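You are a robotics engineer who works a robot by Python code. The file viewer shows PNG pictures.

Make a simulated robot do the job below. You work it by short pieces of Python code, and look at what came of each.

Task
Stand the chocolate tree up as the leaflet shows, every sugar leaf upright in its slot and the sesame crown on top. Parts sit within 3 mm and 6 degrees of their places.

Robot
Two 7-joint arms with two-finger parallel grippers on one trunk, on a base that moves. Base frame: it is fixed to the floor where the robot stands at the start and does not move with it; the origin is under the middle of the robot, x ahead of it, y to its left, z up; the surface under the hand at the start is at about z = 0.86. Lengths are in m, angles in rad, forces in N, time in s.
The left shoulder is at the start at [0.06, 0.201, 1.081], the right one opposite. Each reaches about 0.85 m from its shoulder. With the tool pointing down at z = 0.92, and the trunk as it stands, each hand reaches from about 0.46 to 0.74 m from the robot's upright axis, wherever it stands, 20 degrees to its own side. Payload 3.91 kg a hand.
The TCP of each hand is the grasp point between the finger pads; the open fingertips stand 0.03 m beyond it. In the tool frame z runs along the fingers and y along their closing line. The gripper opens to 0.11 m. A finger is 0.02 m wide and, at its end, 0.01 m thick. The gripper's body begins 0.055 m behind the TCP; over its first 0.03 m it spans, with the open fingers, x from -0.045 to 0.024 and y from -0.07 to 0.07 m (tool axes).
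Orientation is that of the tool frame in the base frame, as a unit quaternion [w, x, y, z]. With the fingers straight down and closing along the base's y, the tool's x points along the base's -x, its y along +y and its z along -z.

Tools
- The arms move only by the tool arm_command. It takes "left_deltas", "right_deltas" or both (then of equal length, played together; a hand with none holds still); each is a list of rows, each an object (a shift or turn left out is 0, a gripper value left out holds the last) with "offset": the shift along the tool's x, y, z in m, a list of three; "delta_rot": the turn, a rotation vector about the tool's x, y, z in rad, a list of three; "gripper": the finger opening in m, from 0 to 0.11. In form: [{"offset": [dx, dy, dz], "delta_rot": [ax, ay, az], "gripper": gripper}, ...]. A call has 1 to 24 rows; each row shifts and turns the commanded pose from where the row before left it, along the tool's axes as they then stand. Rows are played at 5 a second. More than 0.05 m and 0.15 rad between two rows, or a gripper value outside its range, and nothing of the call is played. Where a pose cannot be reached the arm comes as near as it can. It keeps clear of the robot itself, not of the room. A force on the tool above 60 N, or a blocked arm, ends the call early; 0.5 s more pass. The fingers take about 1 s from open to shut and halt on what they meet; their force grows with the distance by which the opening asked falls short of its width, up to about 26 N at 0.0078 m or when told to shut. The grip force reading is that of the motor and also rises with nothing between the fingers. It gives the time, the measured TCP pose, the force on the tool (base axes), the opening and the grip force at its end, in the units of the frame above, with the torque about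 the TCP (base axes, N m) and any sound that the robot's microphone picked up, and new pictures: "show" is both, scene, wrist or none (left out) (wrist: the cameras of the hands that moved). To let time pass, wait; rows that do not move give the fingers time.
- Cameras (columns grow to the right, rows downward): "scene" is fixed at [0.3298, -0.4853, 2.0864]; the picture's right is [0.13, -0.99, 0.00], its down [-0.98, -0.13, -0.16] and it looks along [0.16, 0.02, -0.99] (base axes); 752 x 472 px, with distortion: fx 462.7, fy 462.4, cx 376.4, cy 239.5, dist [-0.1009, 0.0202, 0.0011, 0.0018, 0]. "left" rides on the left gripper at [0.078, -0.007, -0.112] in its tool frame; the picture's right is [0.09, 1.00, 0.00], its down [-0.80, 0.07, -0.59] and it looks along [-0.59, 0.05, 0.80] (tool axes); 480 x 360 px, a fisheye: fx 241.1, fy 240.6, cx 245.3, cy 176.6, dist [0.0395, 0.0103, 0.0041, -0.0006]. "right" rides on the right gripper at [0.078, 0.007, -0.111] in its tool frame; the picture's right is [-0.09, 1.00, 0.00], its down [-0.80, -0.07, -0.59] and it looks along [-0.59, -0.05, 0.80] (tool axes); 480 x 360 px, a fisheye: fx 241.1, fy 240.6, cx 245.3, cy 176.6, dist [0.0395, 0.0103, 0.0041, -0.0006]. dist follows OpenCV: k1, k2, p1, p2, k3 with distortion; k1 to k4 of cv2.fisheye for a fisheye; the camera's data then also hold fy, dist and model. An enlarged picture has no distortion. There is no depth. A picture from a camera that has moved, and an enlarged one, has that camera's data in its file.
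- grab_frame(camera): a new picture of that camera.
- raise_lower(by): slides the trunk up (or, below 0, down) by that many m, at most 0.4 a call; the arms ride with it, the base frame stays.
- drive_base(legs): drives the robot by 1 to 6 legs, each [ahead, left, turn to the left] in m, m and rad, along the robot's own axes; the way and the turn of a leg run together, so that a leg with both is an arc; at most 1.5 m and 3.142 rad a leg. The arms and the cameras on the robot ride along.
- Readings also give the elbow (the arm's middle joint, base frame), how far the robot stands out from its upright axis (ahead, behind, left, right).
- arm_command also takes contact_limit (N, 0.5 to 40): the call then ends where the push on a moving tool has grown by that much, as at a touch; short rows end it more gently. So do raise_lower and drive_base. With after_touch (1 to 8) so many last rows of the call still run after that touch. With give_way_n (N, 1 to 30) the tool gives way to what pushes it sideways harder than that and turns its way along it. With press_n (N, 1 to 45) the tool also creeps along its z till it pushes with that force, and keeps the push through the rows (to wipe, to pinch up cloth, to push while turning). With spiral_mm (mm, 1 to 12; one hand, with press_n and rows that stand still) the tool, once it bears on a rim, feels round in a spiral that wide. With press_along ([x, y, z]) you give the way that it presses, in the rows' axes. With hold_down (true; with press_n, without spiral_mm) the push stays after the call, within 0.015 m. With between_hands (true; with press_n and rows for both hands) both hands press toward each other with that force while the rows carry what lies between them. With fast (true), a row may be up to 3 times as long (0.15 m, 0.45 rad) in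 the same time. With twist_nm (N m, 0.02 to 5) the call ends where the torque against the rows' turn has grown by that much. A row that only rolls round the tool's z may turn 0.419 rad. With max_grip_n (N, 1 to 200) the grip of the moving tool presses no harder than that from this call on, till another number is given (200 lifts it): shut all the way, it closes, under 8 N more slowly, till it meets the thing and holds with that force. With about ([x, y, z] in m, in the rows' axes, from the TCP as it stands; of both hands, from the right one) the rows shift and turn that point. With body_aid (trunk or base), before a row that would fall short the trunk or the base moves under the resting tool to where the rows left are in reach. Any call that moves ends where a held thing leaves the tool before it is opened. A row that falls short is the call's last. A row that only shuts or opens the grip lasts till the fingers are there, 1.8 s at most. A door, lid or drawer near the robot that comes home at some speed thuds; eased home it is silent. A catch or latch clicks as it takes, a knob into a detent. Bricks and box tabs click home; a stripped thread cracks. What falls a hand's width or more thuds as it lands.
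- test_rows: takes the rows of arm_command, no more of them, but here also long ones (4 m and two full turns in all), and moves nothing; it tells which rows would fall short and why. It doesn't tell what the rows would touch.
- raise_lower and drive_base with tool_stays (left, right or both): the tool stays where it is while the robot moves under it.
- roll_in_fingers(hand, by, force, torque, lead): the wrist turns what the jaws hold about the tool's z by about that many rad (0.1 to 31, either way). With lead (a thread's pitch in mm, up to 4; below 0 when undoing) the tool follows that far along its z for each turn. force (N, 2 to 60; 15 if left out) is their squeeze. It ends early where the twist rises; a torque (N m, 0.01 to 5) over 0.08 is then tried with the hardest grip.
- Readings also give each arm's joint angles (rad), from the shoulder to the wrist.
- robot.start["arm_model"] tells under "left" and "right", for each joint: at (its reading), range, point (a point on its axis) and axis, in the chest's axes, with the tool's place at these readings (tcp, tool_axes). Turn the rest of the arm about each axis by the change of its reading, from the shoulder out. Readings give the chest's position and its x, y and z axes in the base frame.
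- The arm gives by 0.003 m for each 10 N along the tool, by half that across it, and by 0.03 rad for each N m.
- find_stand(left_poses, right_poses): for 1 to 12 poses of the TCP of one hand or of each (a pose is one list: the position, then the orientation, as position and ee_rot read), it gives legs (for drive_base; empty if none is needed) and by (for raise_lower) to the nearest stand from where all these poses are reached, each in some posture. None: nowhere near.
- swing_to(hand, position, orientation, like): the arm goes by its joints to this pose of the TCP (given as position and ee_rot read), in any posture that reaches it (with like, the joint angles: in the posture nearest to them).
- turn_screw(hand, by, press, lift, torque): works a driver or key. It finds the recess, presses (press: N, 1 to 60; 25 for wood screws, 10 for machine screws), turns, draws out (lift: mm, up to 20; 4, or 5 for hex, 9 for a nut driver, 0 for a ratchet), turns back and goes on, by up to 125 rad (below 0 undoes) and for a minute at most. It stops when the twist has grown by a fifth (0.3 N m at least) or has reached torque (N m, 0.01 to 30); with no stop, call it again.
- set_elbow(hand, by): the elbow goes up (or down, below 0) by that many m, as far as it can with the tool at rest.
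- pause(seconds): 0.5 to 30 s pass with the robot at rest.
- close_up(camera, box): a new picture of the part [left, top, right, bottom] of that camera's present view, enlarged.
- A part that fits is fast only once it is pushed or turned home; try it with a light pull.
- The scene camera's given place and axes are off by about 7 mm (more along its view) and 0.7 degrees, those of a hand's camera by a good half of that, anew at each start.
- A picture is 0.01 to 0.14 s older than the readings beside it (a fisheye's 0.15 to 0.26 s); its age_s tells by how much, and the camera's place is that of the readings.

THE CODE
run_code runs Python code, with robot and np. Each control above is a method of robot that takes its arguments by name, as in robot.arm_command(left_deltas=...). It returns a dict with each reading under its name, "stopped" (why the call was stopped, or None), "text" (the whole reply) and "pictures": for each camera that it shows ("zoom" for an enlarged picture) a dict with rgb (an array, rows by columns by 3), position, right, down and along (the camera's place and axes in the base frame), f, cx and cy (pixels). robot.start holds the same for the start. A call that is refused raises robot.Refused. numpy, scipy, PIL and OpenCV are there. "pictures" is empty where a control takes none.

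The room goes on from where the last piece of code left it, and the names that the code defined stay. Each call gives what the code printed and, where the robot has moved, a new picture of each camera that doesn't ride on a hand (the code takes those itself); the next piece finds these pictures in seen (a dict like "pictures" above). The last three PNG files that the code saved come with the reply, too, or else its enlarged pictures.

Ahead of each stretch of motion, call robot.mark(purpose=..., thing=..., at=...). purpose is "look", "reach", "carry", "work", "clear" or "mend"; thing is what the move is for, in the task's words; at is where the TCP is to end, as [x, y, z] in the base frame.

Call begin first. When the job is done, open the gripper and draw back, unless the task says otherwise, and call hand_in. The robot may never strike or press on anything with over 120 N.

Request:
begin()

```text
The code runs in /workdir/runs/start0.
time_s: 0.0
left_position: [0.3718, -0.066, 1.1589]
left_ee_rot: [-0.001, 0.0, 1.0, 0.0]
left_ft_force: [-0.7, -0.4, 0.7]
left_moment: [-0.02, 0.0, 0.0]
left_grip_width: 0.1099
left_grasp_force: 0.0
left_joint angles: [-0.846, 0.545, -0.005, 1.4, -0.229, 1.464, 0.897]
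left_elbow: [0.179, 0.1766, 1.3988]
right_position: [0.3963, -0.4152, 1.191]
right_ee_rot: [0.0, -0.001, 1.0, 0.001]
right_ft_force: [-0.2, 0.0, 0.2]
right_moment: [0.04, 0.0, -0.01]
right_grip_width: 0.1101
right_grasp_force: 0.0
right_joint angles: [-0.019, 0.113, -0.328, 1.356, -0.297, 1.569, -0.319]
right_elbow: [0.0986, -0.3164, 1.3966]
trunk travel left (down, up): [-0.525, 0.065]
robot x, y, heading: [-0.0001, -0.0016, -0.002]
stands out: [0.443, 0.287, 0.298, 0.485]
chest position: [0.0006, -0.0012, 1.081]
chest axes: [[1.0, 0.0, -0.0014], [0.0, 1.0, 0.001], [0.0014, -0.001, 1.0]]
at 0 s; pictures: scene
```

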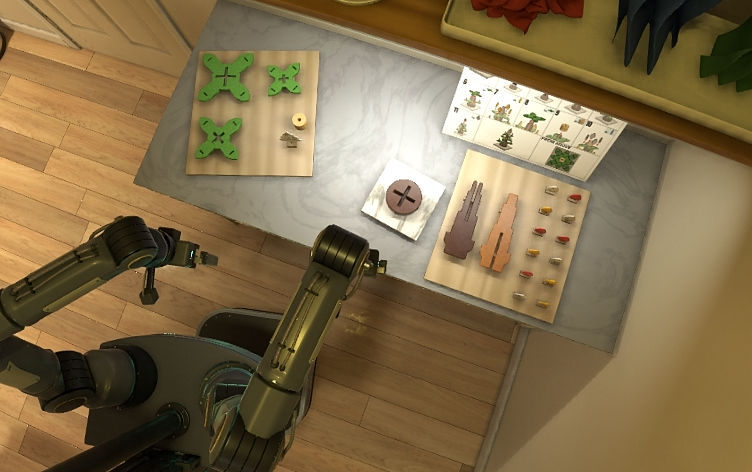

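```python
from PIL import Image
import cv2
print(robot.start.keys())
def sv(p,name):
    Image.fromarray(p['rgb']).save(name)
r=robot.close_up(camera='scene',box=[435,55,635,190]); print(r['text']); p=r['pictures']['zoom']; print(p['rgb'].shape); sv(p,'a.png')
r=robot.close_up(camera='scene',box=[410,140,610,335]); sv(r['pictures']['zoom'],'b.png')
r=robot.close_up(camera='scene',box=[175,40,335,190]); sv(r['pictures']['zoom'],'c.png')
```

```text
dict_keys(['stopped', 'text', 'time_s', 'left_position', 'left_ee_rot', 'left_ft_force', 'left_moment', 'left_grip_width', 'left_grasp_force', 'left_joint angles', 'left_elbow', 'right_position', 'right_ee_rot', 'right_ft_force', 'right_moment', 'right_grip_width', 'right_grasp_force', 'right_joint angles', 'right_elbow', 'trunk travel left (down, up)', 'robot x, y, heading', 'stands out', 'chest position', 'chest axes', 'pictures', 'arm_model'])
3.27 times; it has an f, cx and cy of its own
(472, 752, 3)
at 0 s; pictures: a.png, b.png, c.png
```

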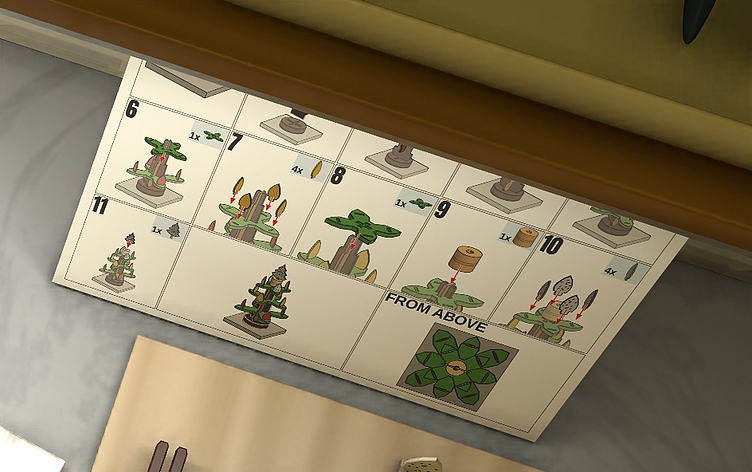

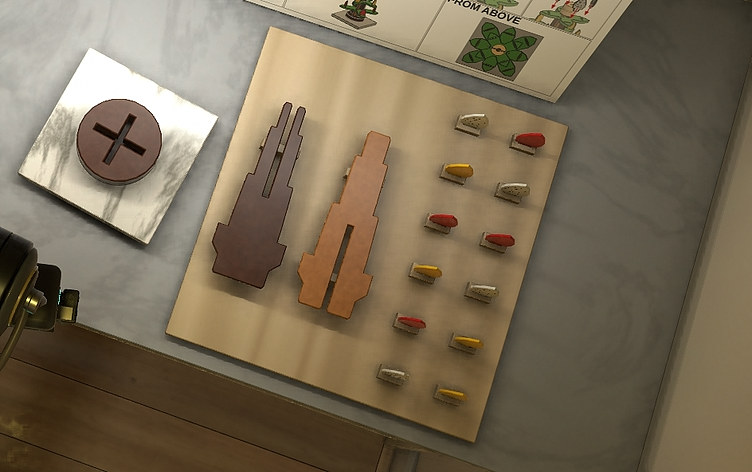

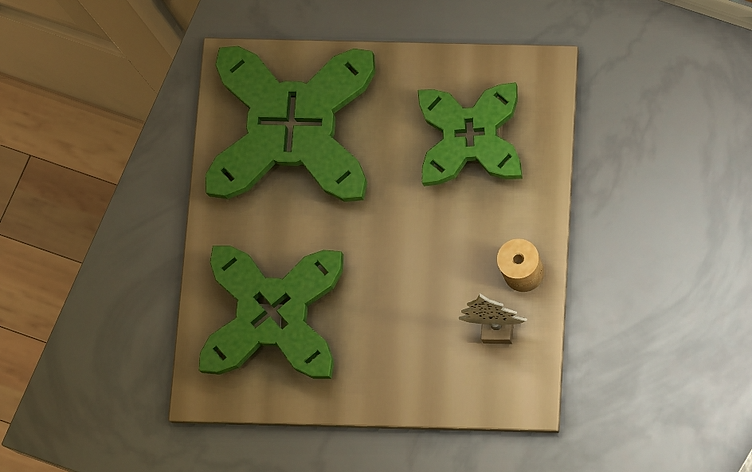

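```python
for c in ['left','right']:
    r=robot.grab_frame(camera=c); p=r['pictures'][c]; sv(p,c+'.png'); print({k:v for k,v in p.items() if k!='rgb'})
r=robot.close_up(camera='scene',box=[445,60,545,150]); sv(r['pictures']['zoom'],'a.png')
print({k:v for k,v in robot.start['pictures']['scene'].items() if k!='rgb'})
print({k:v for k,v in r['pictures']['zoom'].items() if k!='rgb'})
print(robot.start['arm_model'])
```

```text
{'position': array([ 0.2934, -0.0711,  1.2698]), 'right': array([-0.0879,  0.9961,  0.0014]), 'down': array([0.801 , 0.0699, 0.5944]), 'along': array([ 0.5921,  0.0534, -0.8041]), 'f': 241.1, 'cx': 245.3, 'cy': 176.6, 'fy': 240.6, 'dist': array([ 0.0395,  0.0103,  0.0041, -0.0006]), 'model': 'fisheye', 'age_s': 0.218}
{'position': array([ 0.3174, -0.4089,  1.3005]), 'right': array([8.840e-02, 9.961e-01, 1.000e-04]), 'down': array([ 0.8011, -0.0711,  0.5943]), 'along': array([ 0.592 , -0.0525, -0.8042]), 'f': 241.1, 'cx': 245.3, 'cy': 176.6, 'fy': 240.6, 'dist': array([ 0.0395,  0.0103,  0.0041, -0.0006]), 'model': 'fisheye', 'age_s': 0.179}
{'position': array([ 0.3298, -0.4853,  2.0864]), 'right': array([ 0.1335, -0.991 ,  0.    ]), 'down': array([-0.9785, -0.1318, -0.1588]), 'along': array([ 0.1574,  0.0212, -0.9873]), 'f': 462.7, 'cx': 376.4, 'cy': 239.5, 'fy': 462.4, 'dist': array([-0.1009,  0.0202,  0.0011,  0.0018,  0.    ]), 'model': 'radial', 'age_s': 0.033}
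{'position': array([ 0.3298, -0.4853,  2.0864]), 'right': array([ 0.1335, -0.991 ,  0.    ]), 'down': array([-0.9785, -0.1318, -0.1588]), 'along': array([ 0.1574,  0.0212, -0.9873]), 'f': 2300.6, 'cx': -226.3, 'cy': 919.4, 'age_s': 0.033}
{'left': {'at': [-0.84648, 0.54489, -0.00576, 1.39975, -0.22934, 1.46433, 0.8964], 'range': [[-2.25147, 2.25147], [-1.46608, 2.05949], [-2.56563, 2.56563], [0.03491, 2.6529], [-2.86234, 2.86234], [-2.00713, 2.00713], [-3.00197, 3.00197]], 'point': [[0.0587, 0.1472, -0.151], [0.0585, 0.2025, 0.0001], [0.0932, 0.1954, 0.0951], [0.1741, 0.1787, 0.3168], [0.2361, 0.1012, 0.3065], [0.3679, -0.0636, 0.2845], [0.3681, -0.0637, 0.2145]], 'axis': [[-0.0013, 0.3439, 0.939], [0.7492, 0.6223, -0.2268], [-0.3422, 0.0705, -0.937], [0.746, 0.6267, -0.2253], [-0.6212, 0.7767, 0.1036], [0.781, 0.6245, 0.0008], [-0.0022, 0.0015, 1.0]], 'slides': [False, False, False, False, False, False, False], 'tcp': [0.3684, -0.064, 0.0795], 'tool_axes': [[-1.0, -0.0001, -0.0022], [-0.0001, 1.0, -0.0015], [0.0022, -0.0015, -1.0]]}, 'right': {'at': [-0.0199, 0.1131, -0.32777, 1.35682, -0.29671, 1.56888, -0.3194], 'range': [[-2.25147, 2.25147], [-1.46608, 2.05949], [-2.56563, 2.56563], [0.03491, 2.6529], [-2.86234, 2.86234], [-2.00713, 2.00713], [-3.00197, 3.00197]], 'point': [[0.0587, -0.1453, -0.1507], [0.0585, -0.2003, 0.0005], [0.0698, -0.2345, 0.0953], [0.0962, -0.3144, 0.3164], [0.1909, -0.3458, 0.3165], [0.3923, -0.4125, 0.3165], [0.3925, -0.4126, 0.2465]], 'axis': [[0.0013, 0.3419, -0.9397], [-0.0204, 0.9395, 0.3418], [0.1115, -0.3376, 0.9347], [0.3006, 0.9079, 0.2921], [0.9493, -0.3144, 0.0004], [0.3144, 0.9493, -0.0003], [0.0021, -0.001, -1.0]], 'slides': [False, False, False, False, False, False, False], 'tcp': [0.3928, -0.4127, 0.1115], 'tool_axes': [[-1.0,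 0.0004, -0.0021], [0.0004, 1.0, -0.001], [0.0021, -0.001, -1.0]]}}
at 0 s; pictures: left.png, right.png, a.png
```

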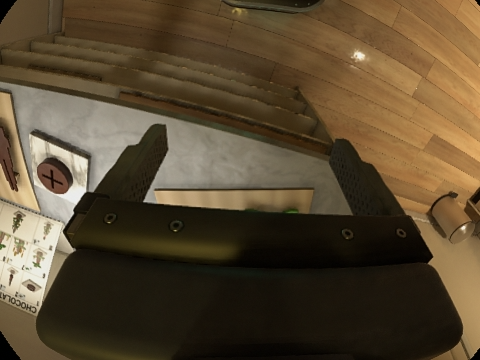

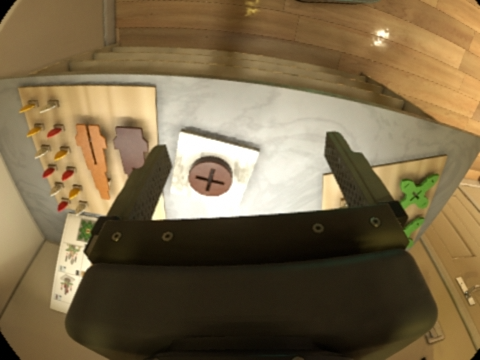

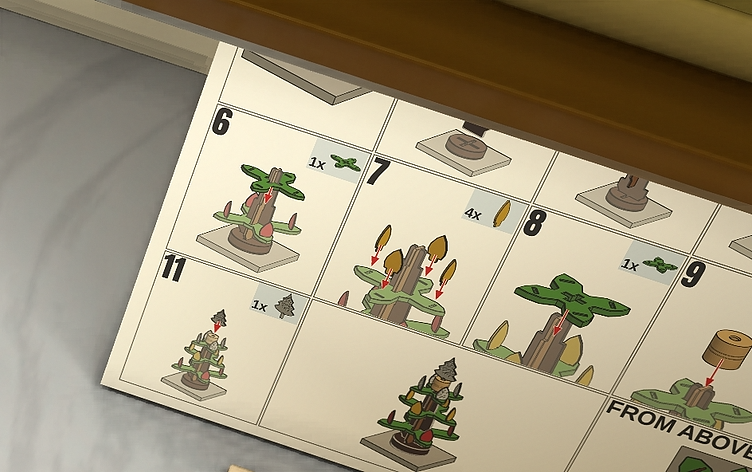

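```python
r=robot.close_up(camera='left',box=[0,195,100,325]); p=r['pictures']['zoom']; print(r['text']); Image.fromarray(p['rgb'][::-1,::-1]).save('a.png')
r=robot.close_up(camera='right',box=[30,200,130,320]); p=r['pictures']['zoom']; Image.fromarray(p['rgb'][::-1,::-1]).save('b.png')
r=robot.close_up(camera='scene',box=[520,90,630,185]); sv(r['pictures']['zoom'],'c.png')
```

```text
1.89 times; it has an f, cx and cy of its own
at 0 s; pictures: a.png, b.png, c.png
```

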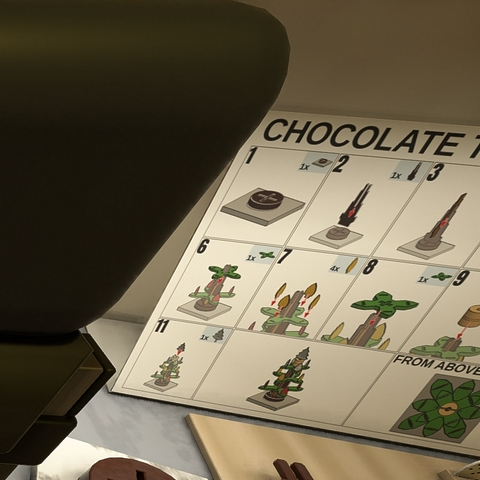

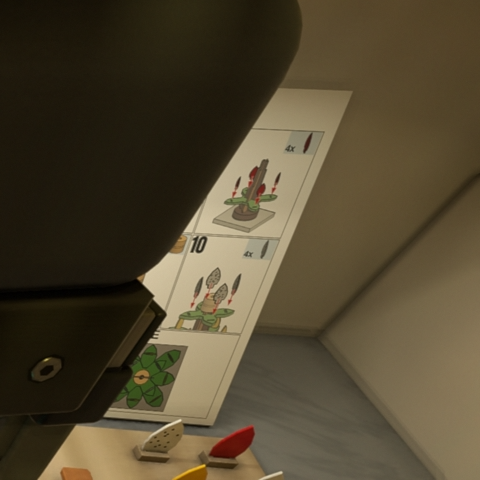

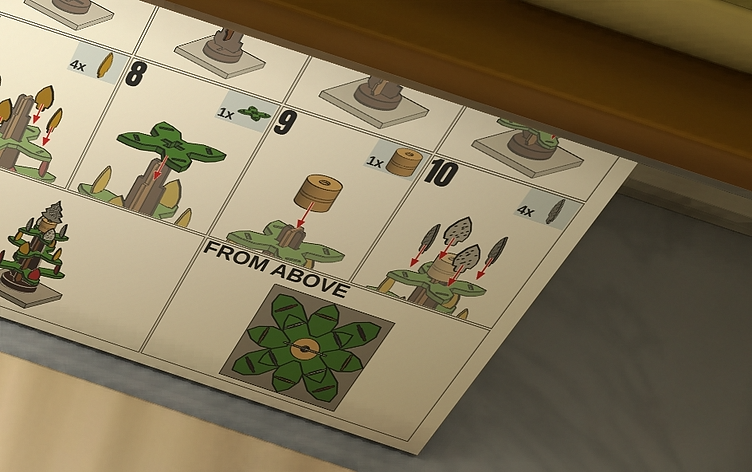

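```python
r=robot.close_up(camera='left',box=[0,260,45,305]); p=r['pictures']['zoom']; print(r['text']); Image.fromarray(p['rgb'][::-1,::-1]).resize((960,960),Image.LANCZOS).save('a.png')
r=robot.close_up(camera='right',box=[45,245,95,300]); p=r['pictures']['zoom']; Image.fromarray(p['rgb'][::-1,::-1]).resize((960,960),Image.LANCZOS).save('b.png')
r=robot.close_up(camera='scene',box=[535,135,595,180]); print(r['text']); Image.fromarray(r['pictures']['zoom']['rgb']).resize((1504,944),Image.LANCZOS).save('c.png')
```

```text
3.54 times; it has an f, cx and cy of its own
9.99 times; it has an f, cx and cy of its own
at 0 s; pictures: a.png, b.png, c.png
```

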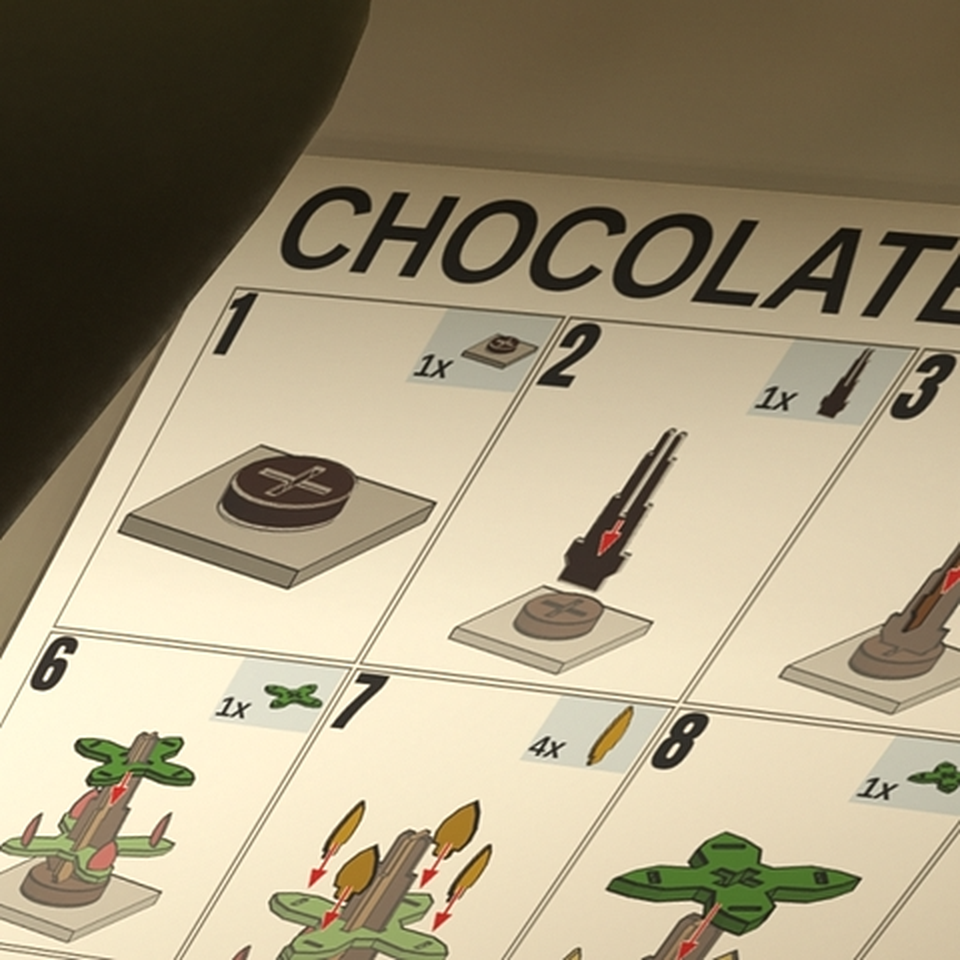

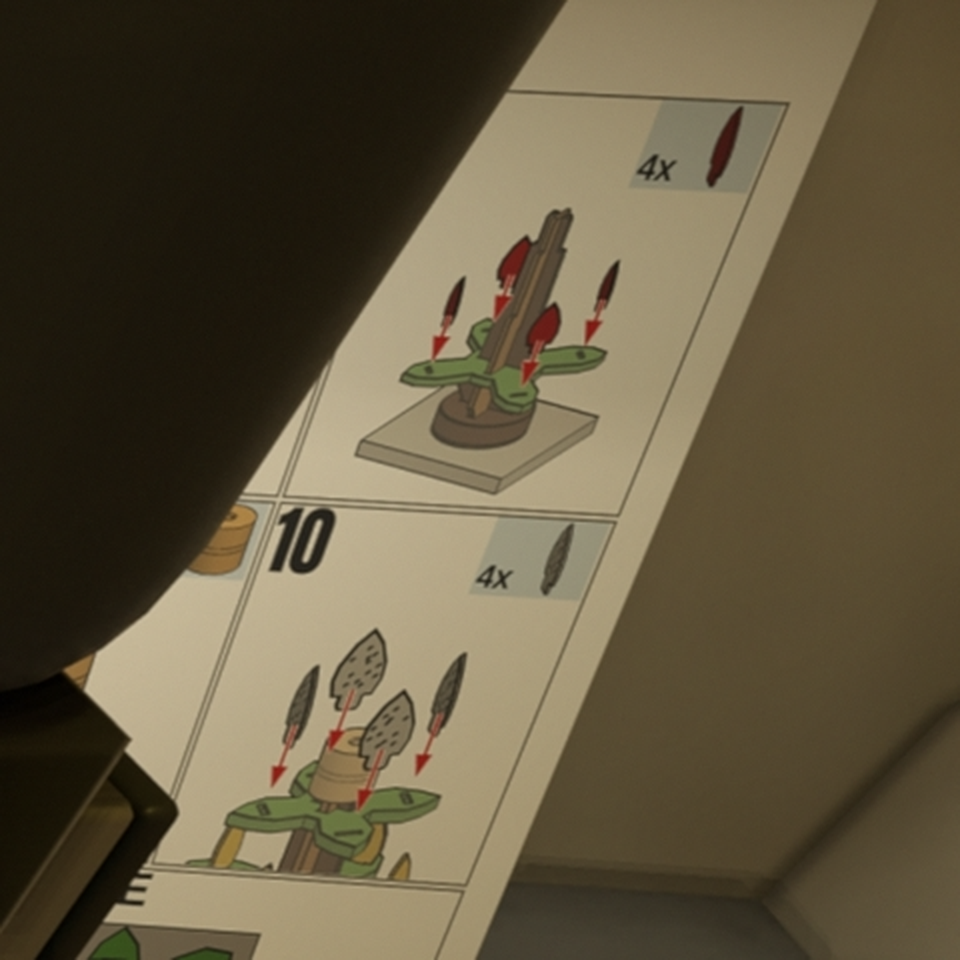

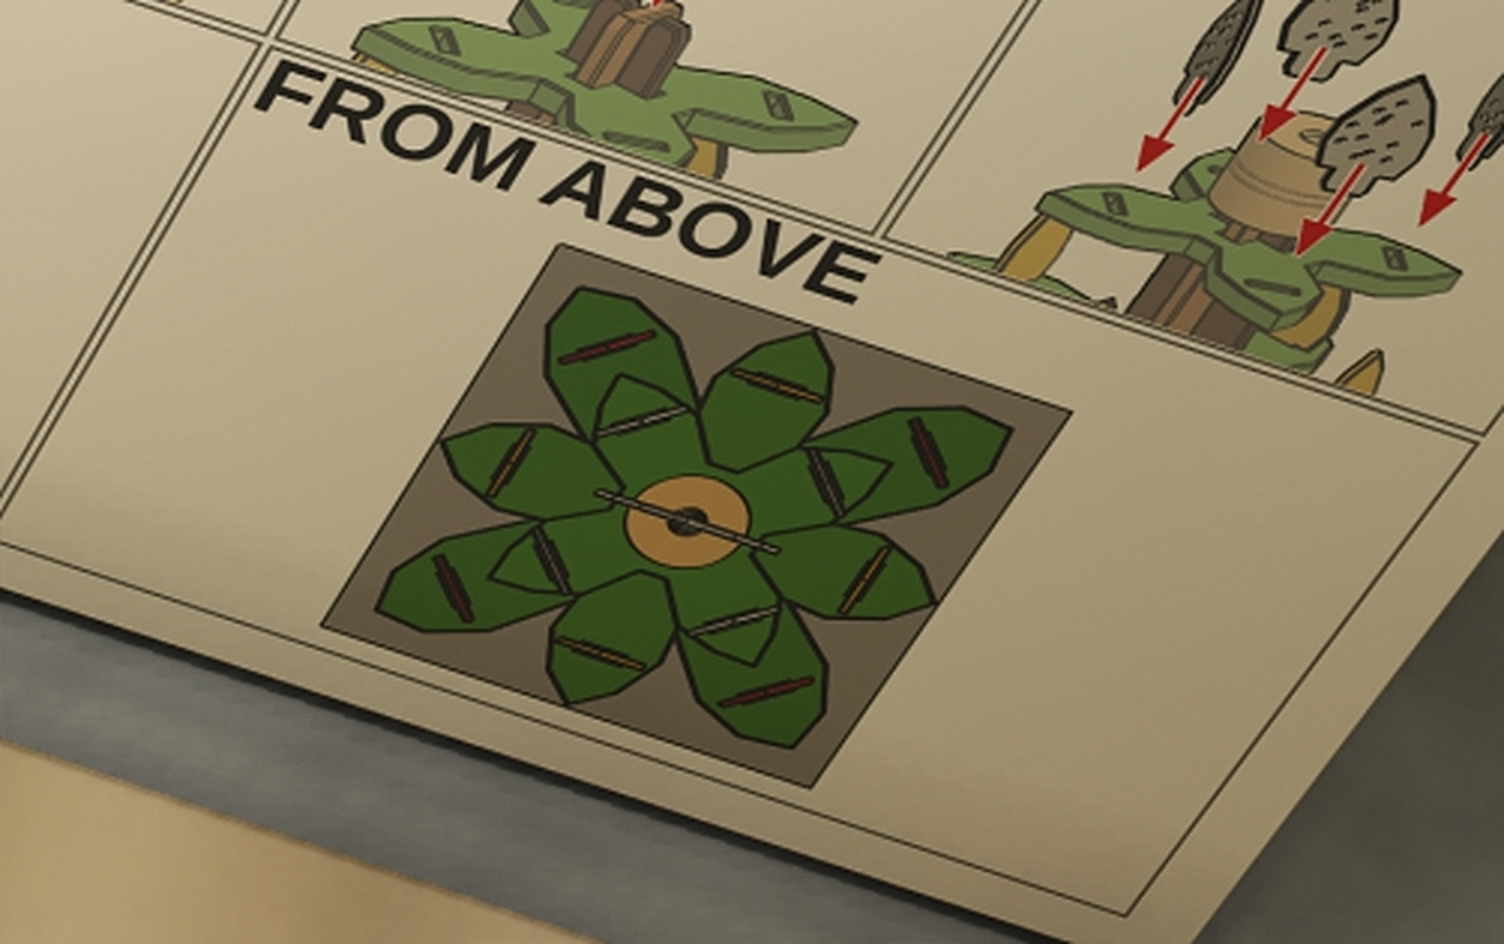

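```python
Z={}
def zoom(name,cam,box,scale=2,flip=False):
    r=robot.close_up(camera=cam,box=box); p=r['pictures']['zoom']; Z[name]=p
    im=Image.fromarray(p['rgb'])
    im=im.resize((im.width*scale,im.height*scale),Image.BICUBIC)
    if flip: im=im.rotate(180)
    im.save(name+'.png'); return p
zoom('s_trunks','scene',[415,175,545,275])
zoom('s_base','scene',[340,155,470,245])
zoom('s_leaves','scene',[490,175,600,315])
```

```text
at 0 s; pictures: s_trunks.png, s_base.png, s_leaves.png
```

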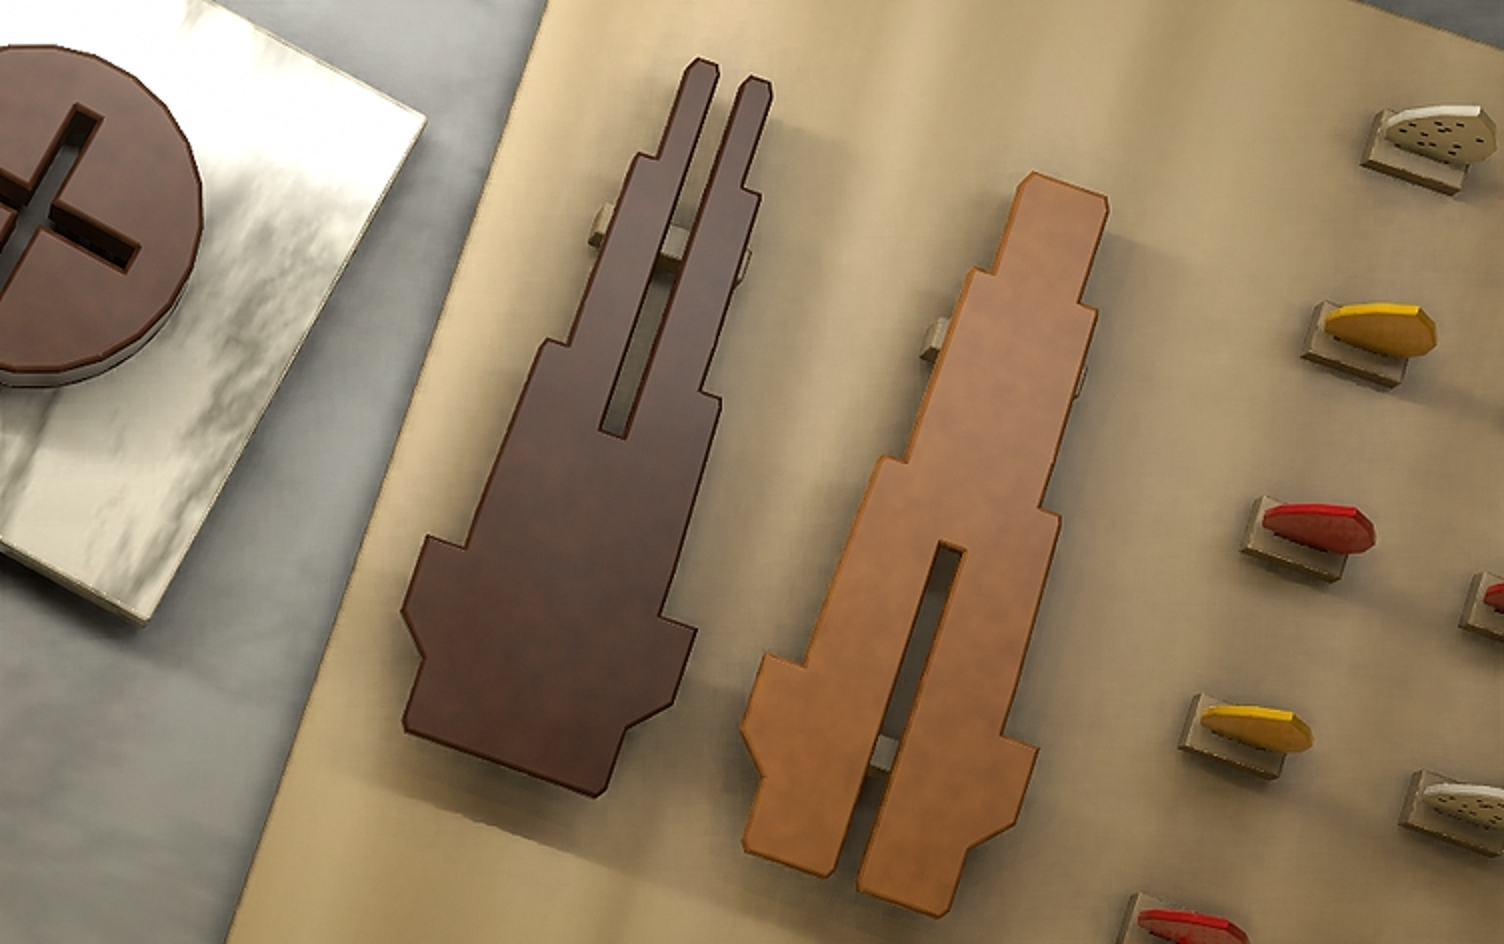

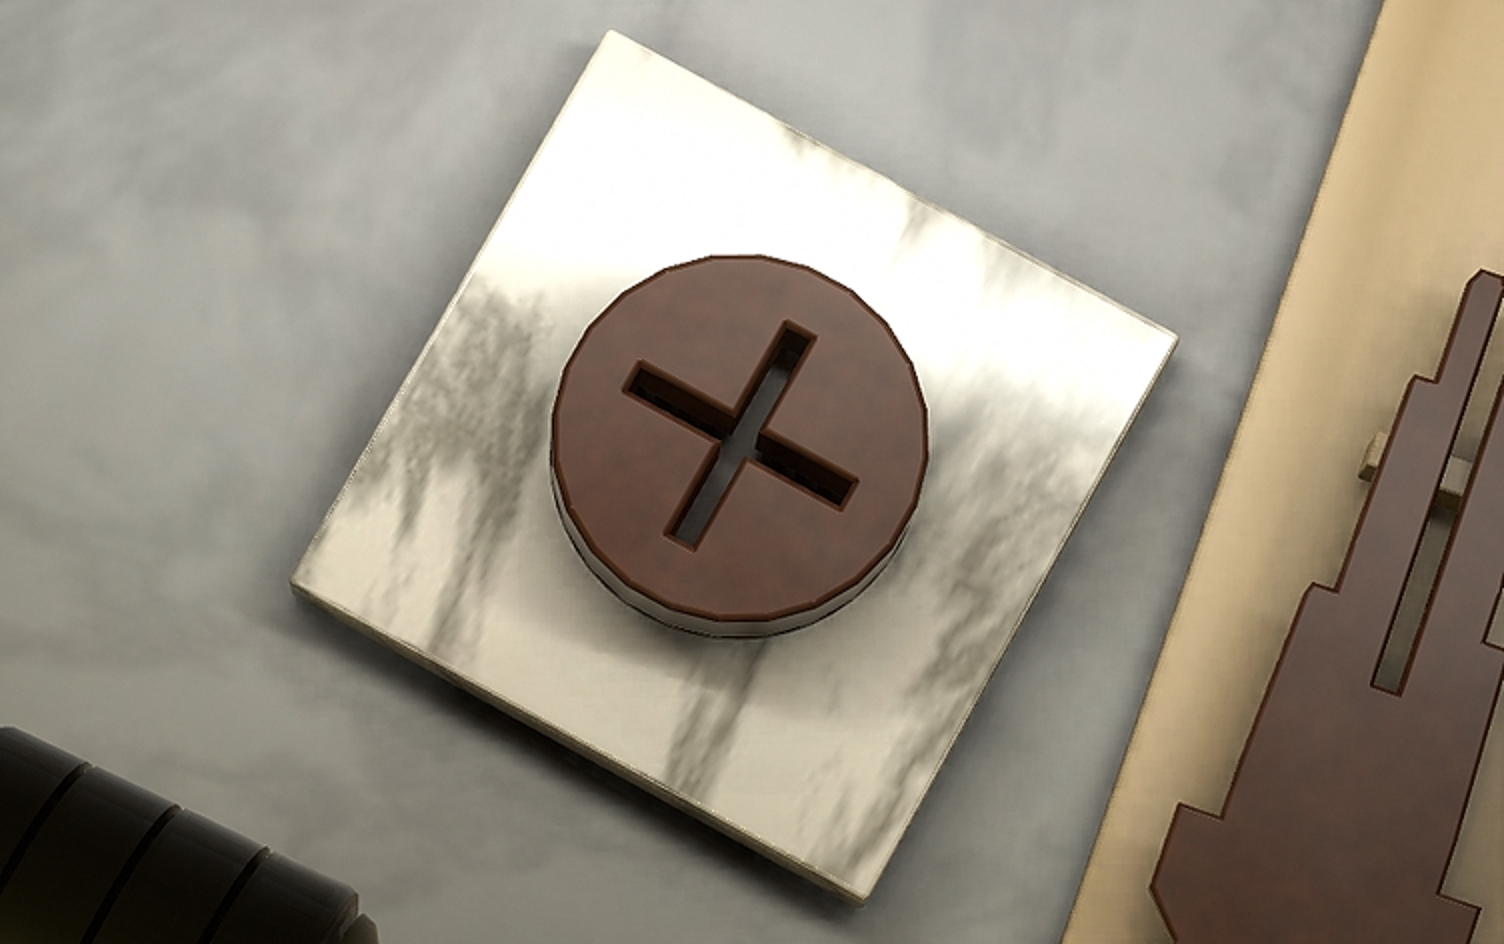

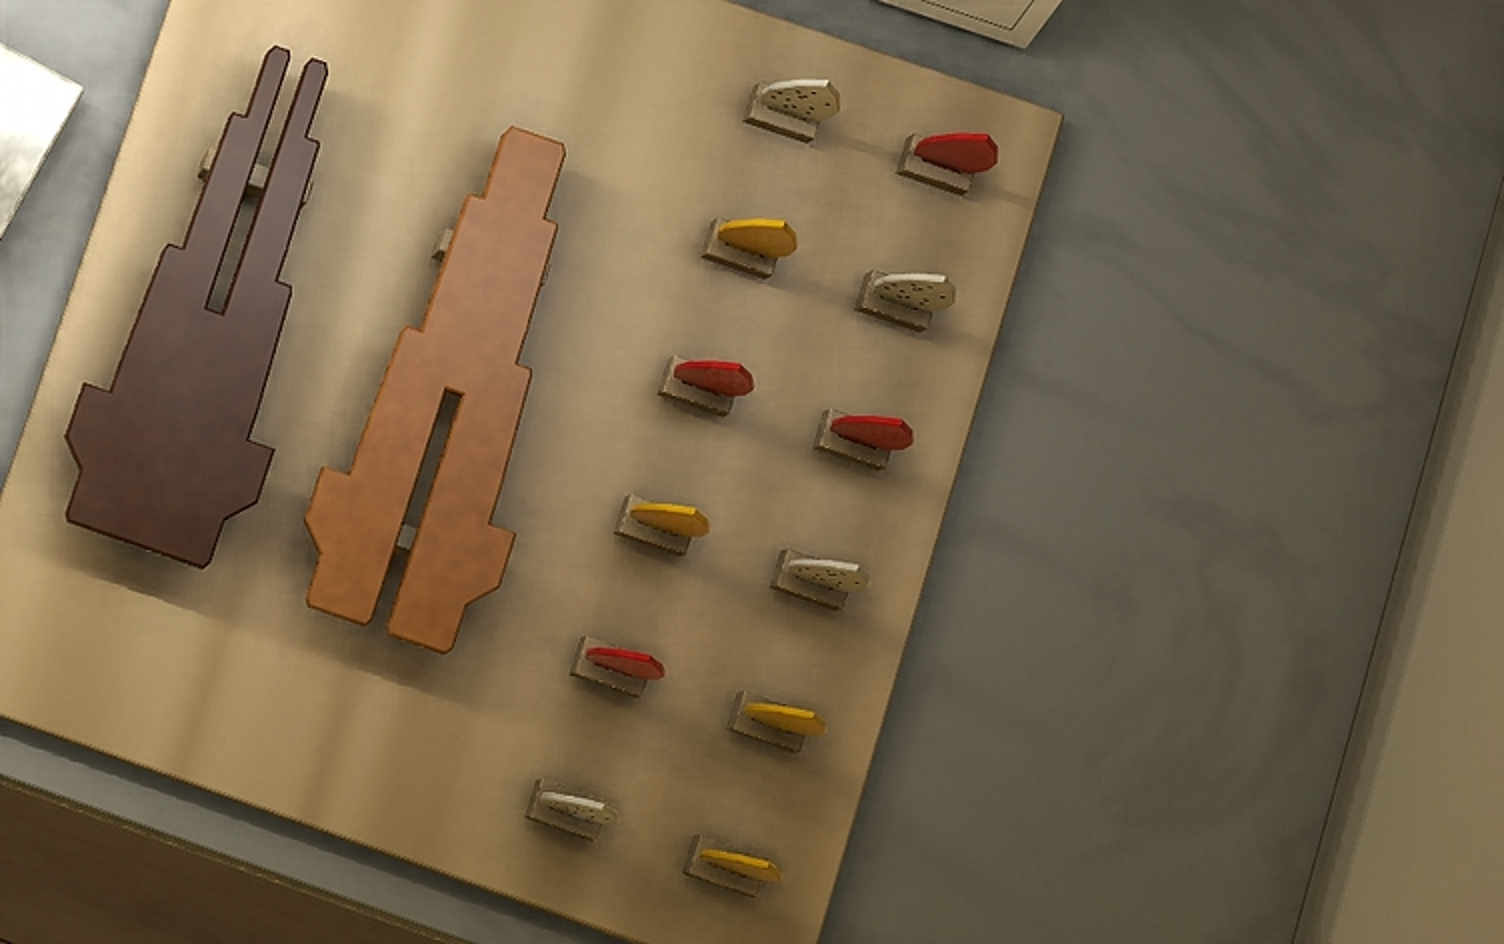

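```python
zoom('s_t1','scene',[190,42,310,112])
zoom('s_t2','scene',[187,100,317,175])
zoom('r_trunks','right',[60,105,170,215],flip=True)
```

```text
at 0 s; pictures: s_t1.png, s_t2.png, r_trunks.png
```

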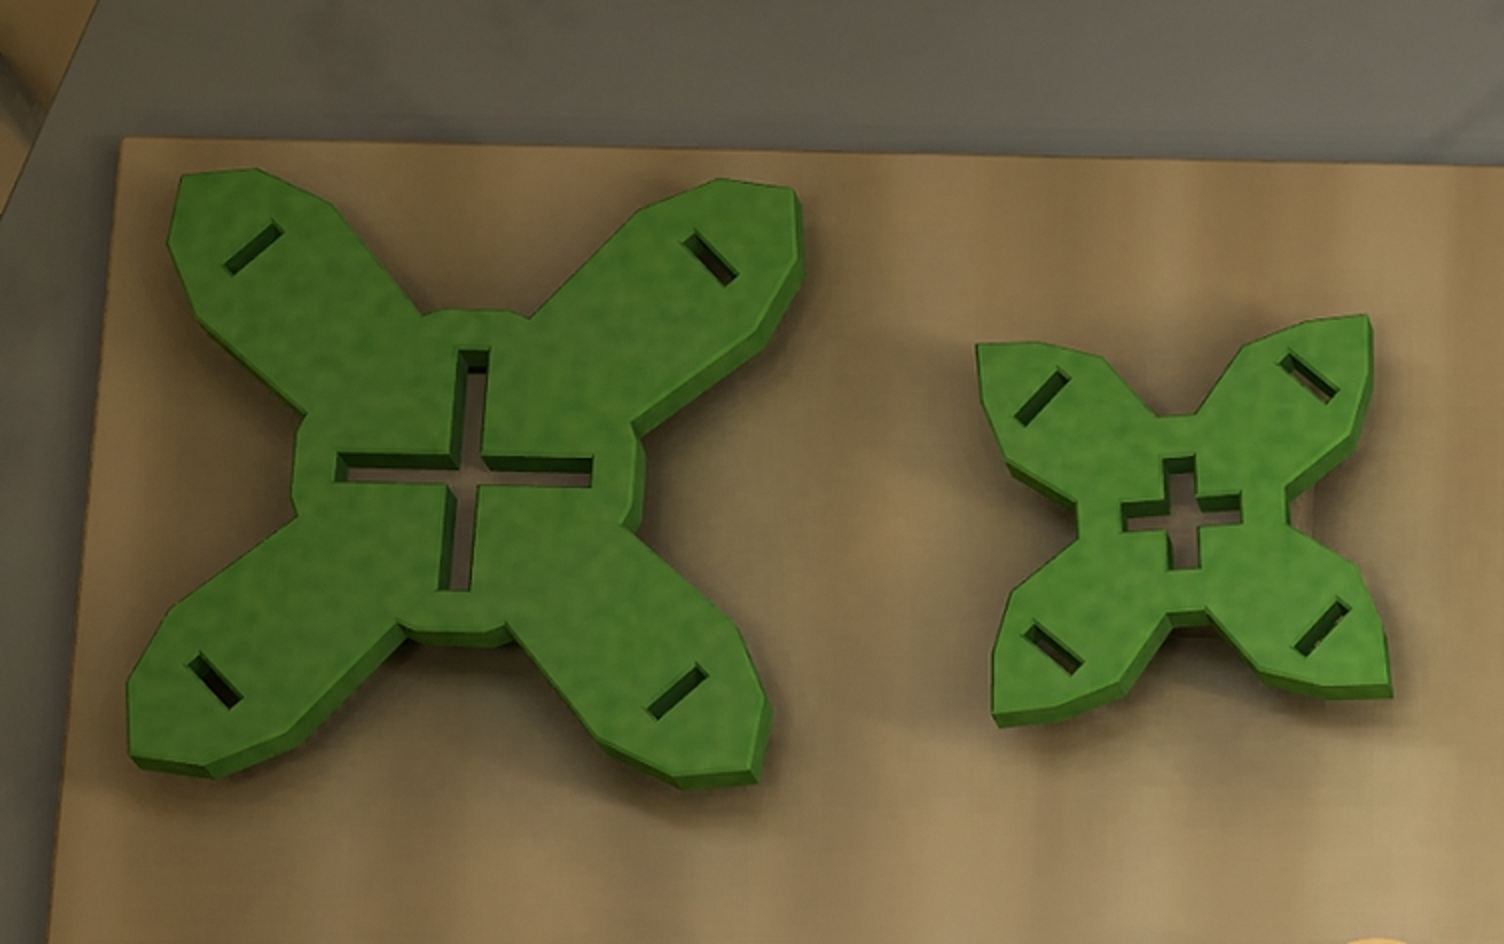

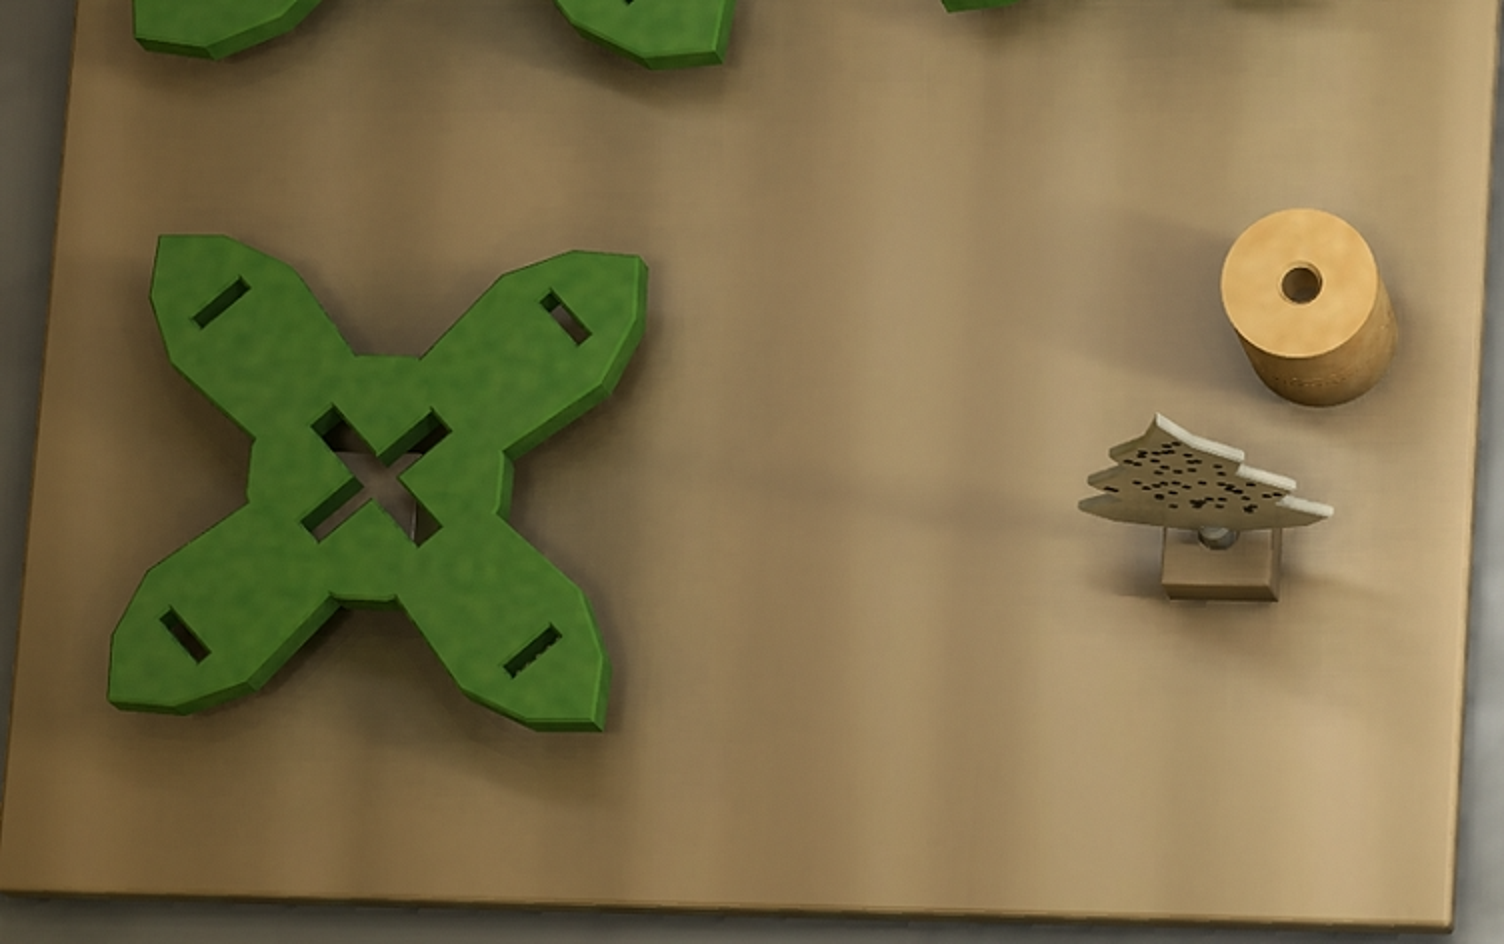

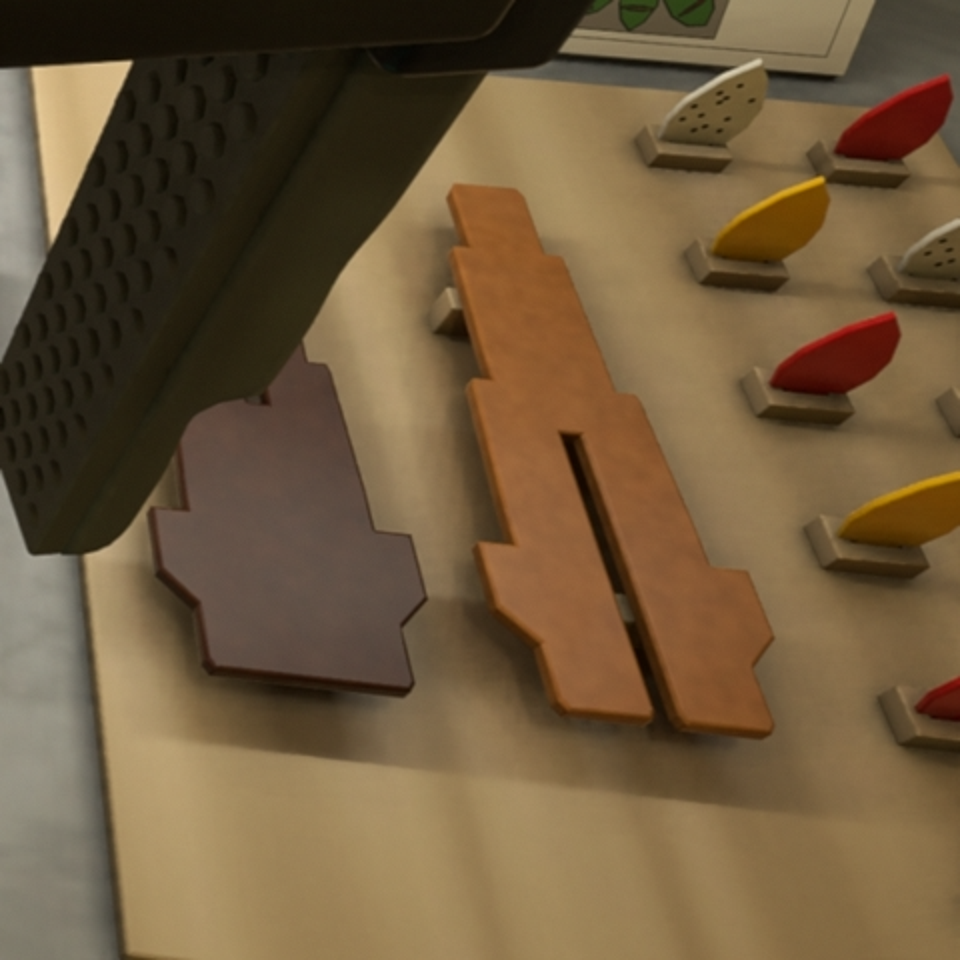

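```python
from scipy.spatial.transform import Rotation as Rot
np.set_printoptions(precision=4,suppress=True,linewidth=150)
def ray(p,u,v):
    x=(u-p['cx'])/p['f']; y=(v-p['cy'])/p.get('fy',p['f'])
    if 'dist' in p:
        if p['model']=='fisheye':
            q=cv2.fisheye.undistortPoints(np.array([[[x,y]]],float),np.eye(3),np.array(p['dist'],float))[0,0]
        else:
            q=cv2.undistortPoints(np.array([[[x,y]]],float),np.eye(3),np.array(p['dist'],float))[0,0]
        x,y=q
    d=x*np.array(p['right'])+y*np.array(p['down'])+np.array(p['along'])
    return np.array(p['position']),d/np.linalg.norm(d)
def onz(p,u,v,z):
    o,d=ray(p,u,v); return o+d*(z-o[2])/d[2]
def tri(rays):
    A=np.zeros((3,3));b=np.zeros(3)
    for o,d in rays:
        M=np.eye(3)-np.outer(d,d);A+=M;b+=M@o
    X=np.linalg.solve(A,b)
    return X,[np.linalg.norm(np.cross(X-o,d)) for o,d in rays]
def U(u,v,s=2): return (u+.5)/s-.5,(v+.5)/s-.5
def UF(u,v,s=2,W=960,H=960): return U(W-1-u,H-1-v,s)
print({k:v for k,v in Z['r_trunks'].items() if k!='rgb'})
pairs={'slot end':((943,541),(560,432)),'L shoulder':((764,654),(477,543)),'R shoulder':((1040,748),(748,571)),'top L':((1032,172),(455,185)),'dark Lsh':((427,535),(152,508)),'dark Rsh':((698,629),(410,535)),'board corner':None}
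for k,v in pairs.items():
    if v is None: continue
    print(k,tri([ray(Z['s_trunks'],*U(*v[0])),ray(Z['r_trunks'],*UF(*v[1]))]))
S=robot.start['pictures']['scene']
for k,uv in dict(table_fl=(134,182),table_fr=(613,353),table_br=(668,140),rb1=(424,281),rb2=(555,323),rb3=(591,192),rb4=(467,150),lb1=(187,174),lb2=(312,176),lb3=(319,51),lb4=(200,51),base=(403,197),leafl=(443,134),leafr=(583,181)).items():
    print(k,onz(S,*uv,0.865))
```

```text
{'position': array([ 0.3174, -0.4089,  1.3005]), 'right': array([0.0884, 0.9961, 0.0001]), 'down': array([ 0.8011, -0.0711,  0.5943]), 'along': array([ 0.592 , -0.0525, -0.8042]), 'f': 752.7, 'cx': 722.3, 'cy': 306.4, 'age_s': 0.179}
slot end (array([ 0.5823, -0.7958,  0.8576]), [np.float64(0.009803493728967917), np.float64(0.009803493728967673)])
L shoulder (array([ 0.5428, -0.7476,  0.856 ]), [np.float64(0.009467961251183585), np.float64(0.009467961251183765)])
R shoulder (array([ 0.5237, -0.8269,  0.8619]), [np.float64(0.01061865257318955), np.float64(0.010618652573189275)])
top L (array([ 0.6972, -0.8125,  0.8571]), [np.float64(0.008901698815269156), np.float64(0.008901698815269253)])
dark Lsh (array([ 0.569 , -0.649 ,  0.8454]), [np.float64(0.007752054687637552), np.float64(0.007752054687637678)])
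dark Rsh (array([ 0.5486, -0.7286,  0.8532]), [np.float64(0.009025070966474223), np.float64(0.009025070966474136)])
table_fl [0.5965 0.2409 0.865 ]
table_fr [ 0.3067 -1.1197  0.865 ]
table_br [ 0.9273 -1.2557  0.865 ]
rb1 [ 0.4313 -0.5983  0.865 ]
rb2 [ 0.3662 -0.9558  0.865 ]
rb3 [ 0.7369 -1.0315  0.865 ]
rb4 [ 0.8082 -0.6749  0.865 ]
lb1 [0.638  0.0909 0.865 ]
lb2 [ 0.6762 -0.26    0.865 ]
lb3 [ 1.0558 -0.2177  0.865 ]
lb4 [1.0172 0.1366 0.865 ]
base [ 0.6502 -0.515   0.865 ]
leafl [ 0.8459 -0.6036  0.865 ]
leafr [ 0.7654 -1.007   0.865 ]
at 0 s; pictures: none, as the robot has not moved
```

```python
import os
print(os.cpu_count())
r=robot.grab_frame(camera='right'); print(r.keys(), r['text'])
print({k:robot.start[k] for k in ['left_position','left_ee_rot','right_position','right_ee_rot']})
print([m for m in dir(robot) if not m.startswith('_')])
zoom('s_robot','scene',[80,270,400,472])
zoom('r_f1','right',[95,135,185,225])
zoom('r_f2','right',[315,125,405,215])
```

```text
2
dict_keys(['stopped', 'text', 'taken', 'pictures']) taken
{'left_position': [0.3718, -0.066, 1.1589], 'left_ee_rot': [-0.001, 0.0, 1.0, 0.0], 'right_position': [0.3963, -0.4152, 1.191], 'right_ee_rot': [0.0, -0.001, 1.0, 0.001]}
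['Refused', 'start']
at 0 s; pictures: s_robot.png, r_f1.png, r_f2.png
```

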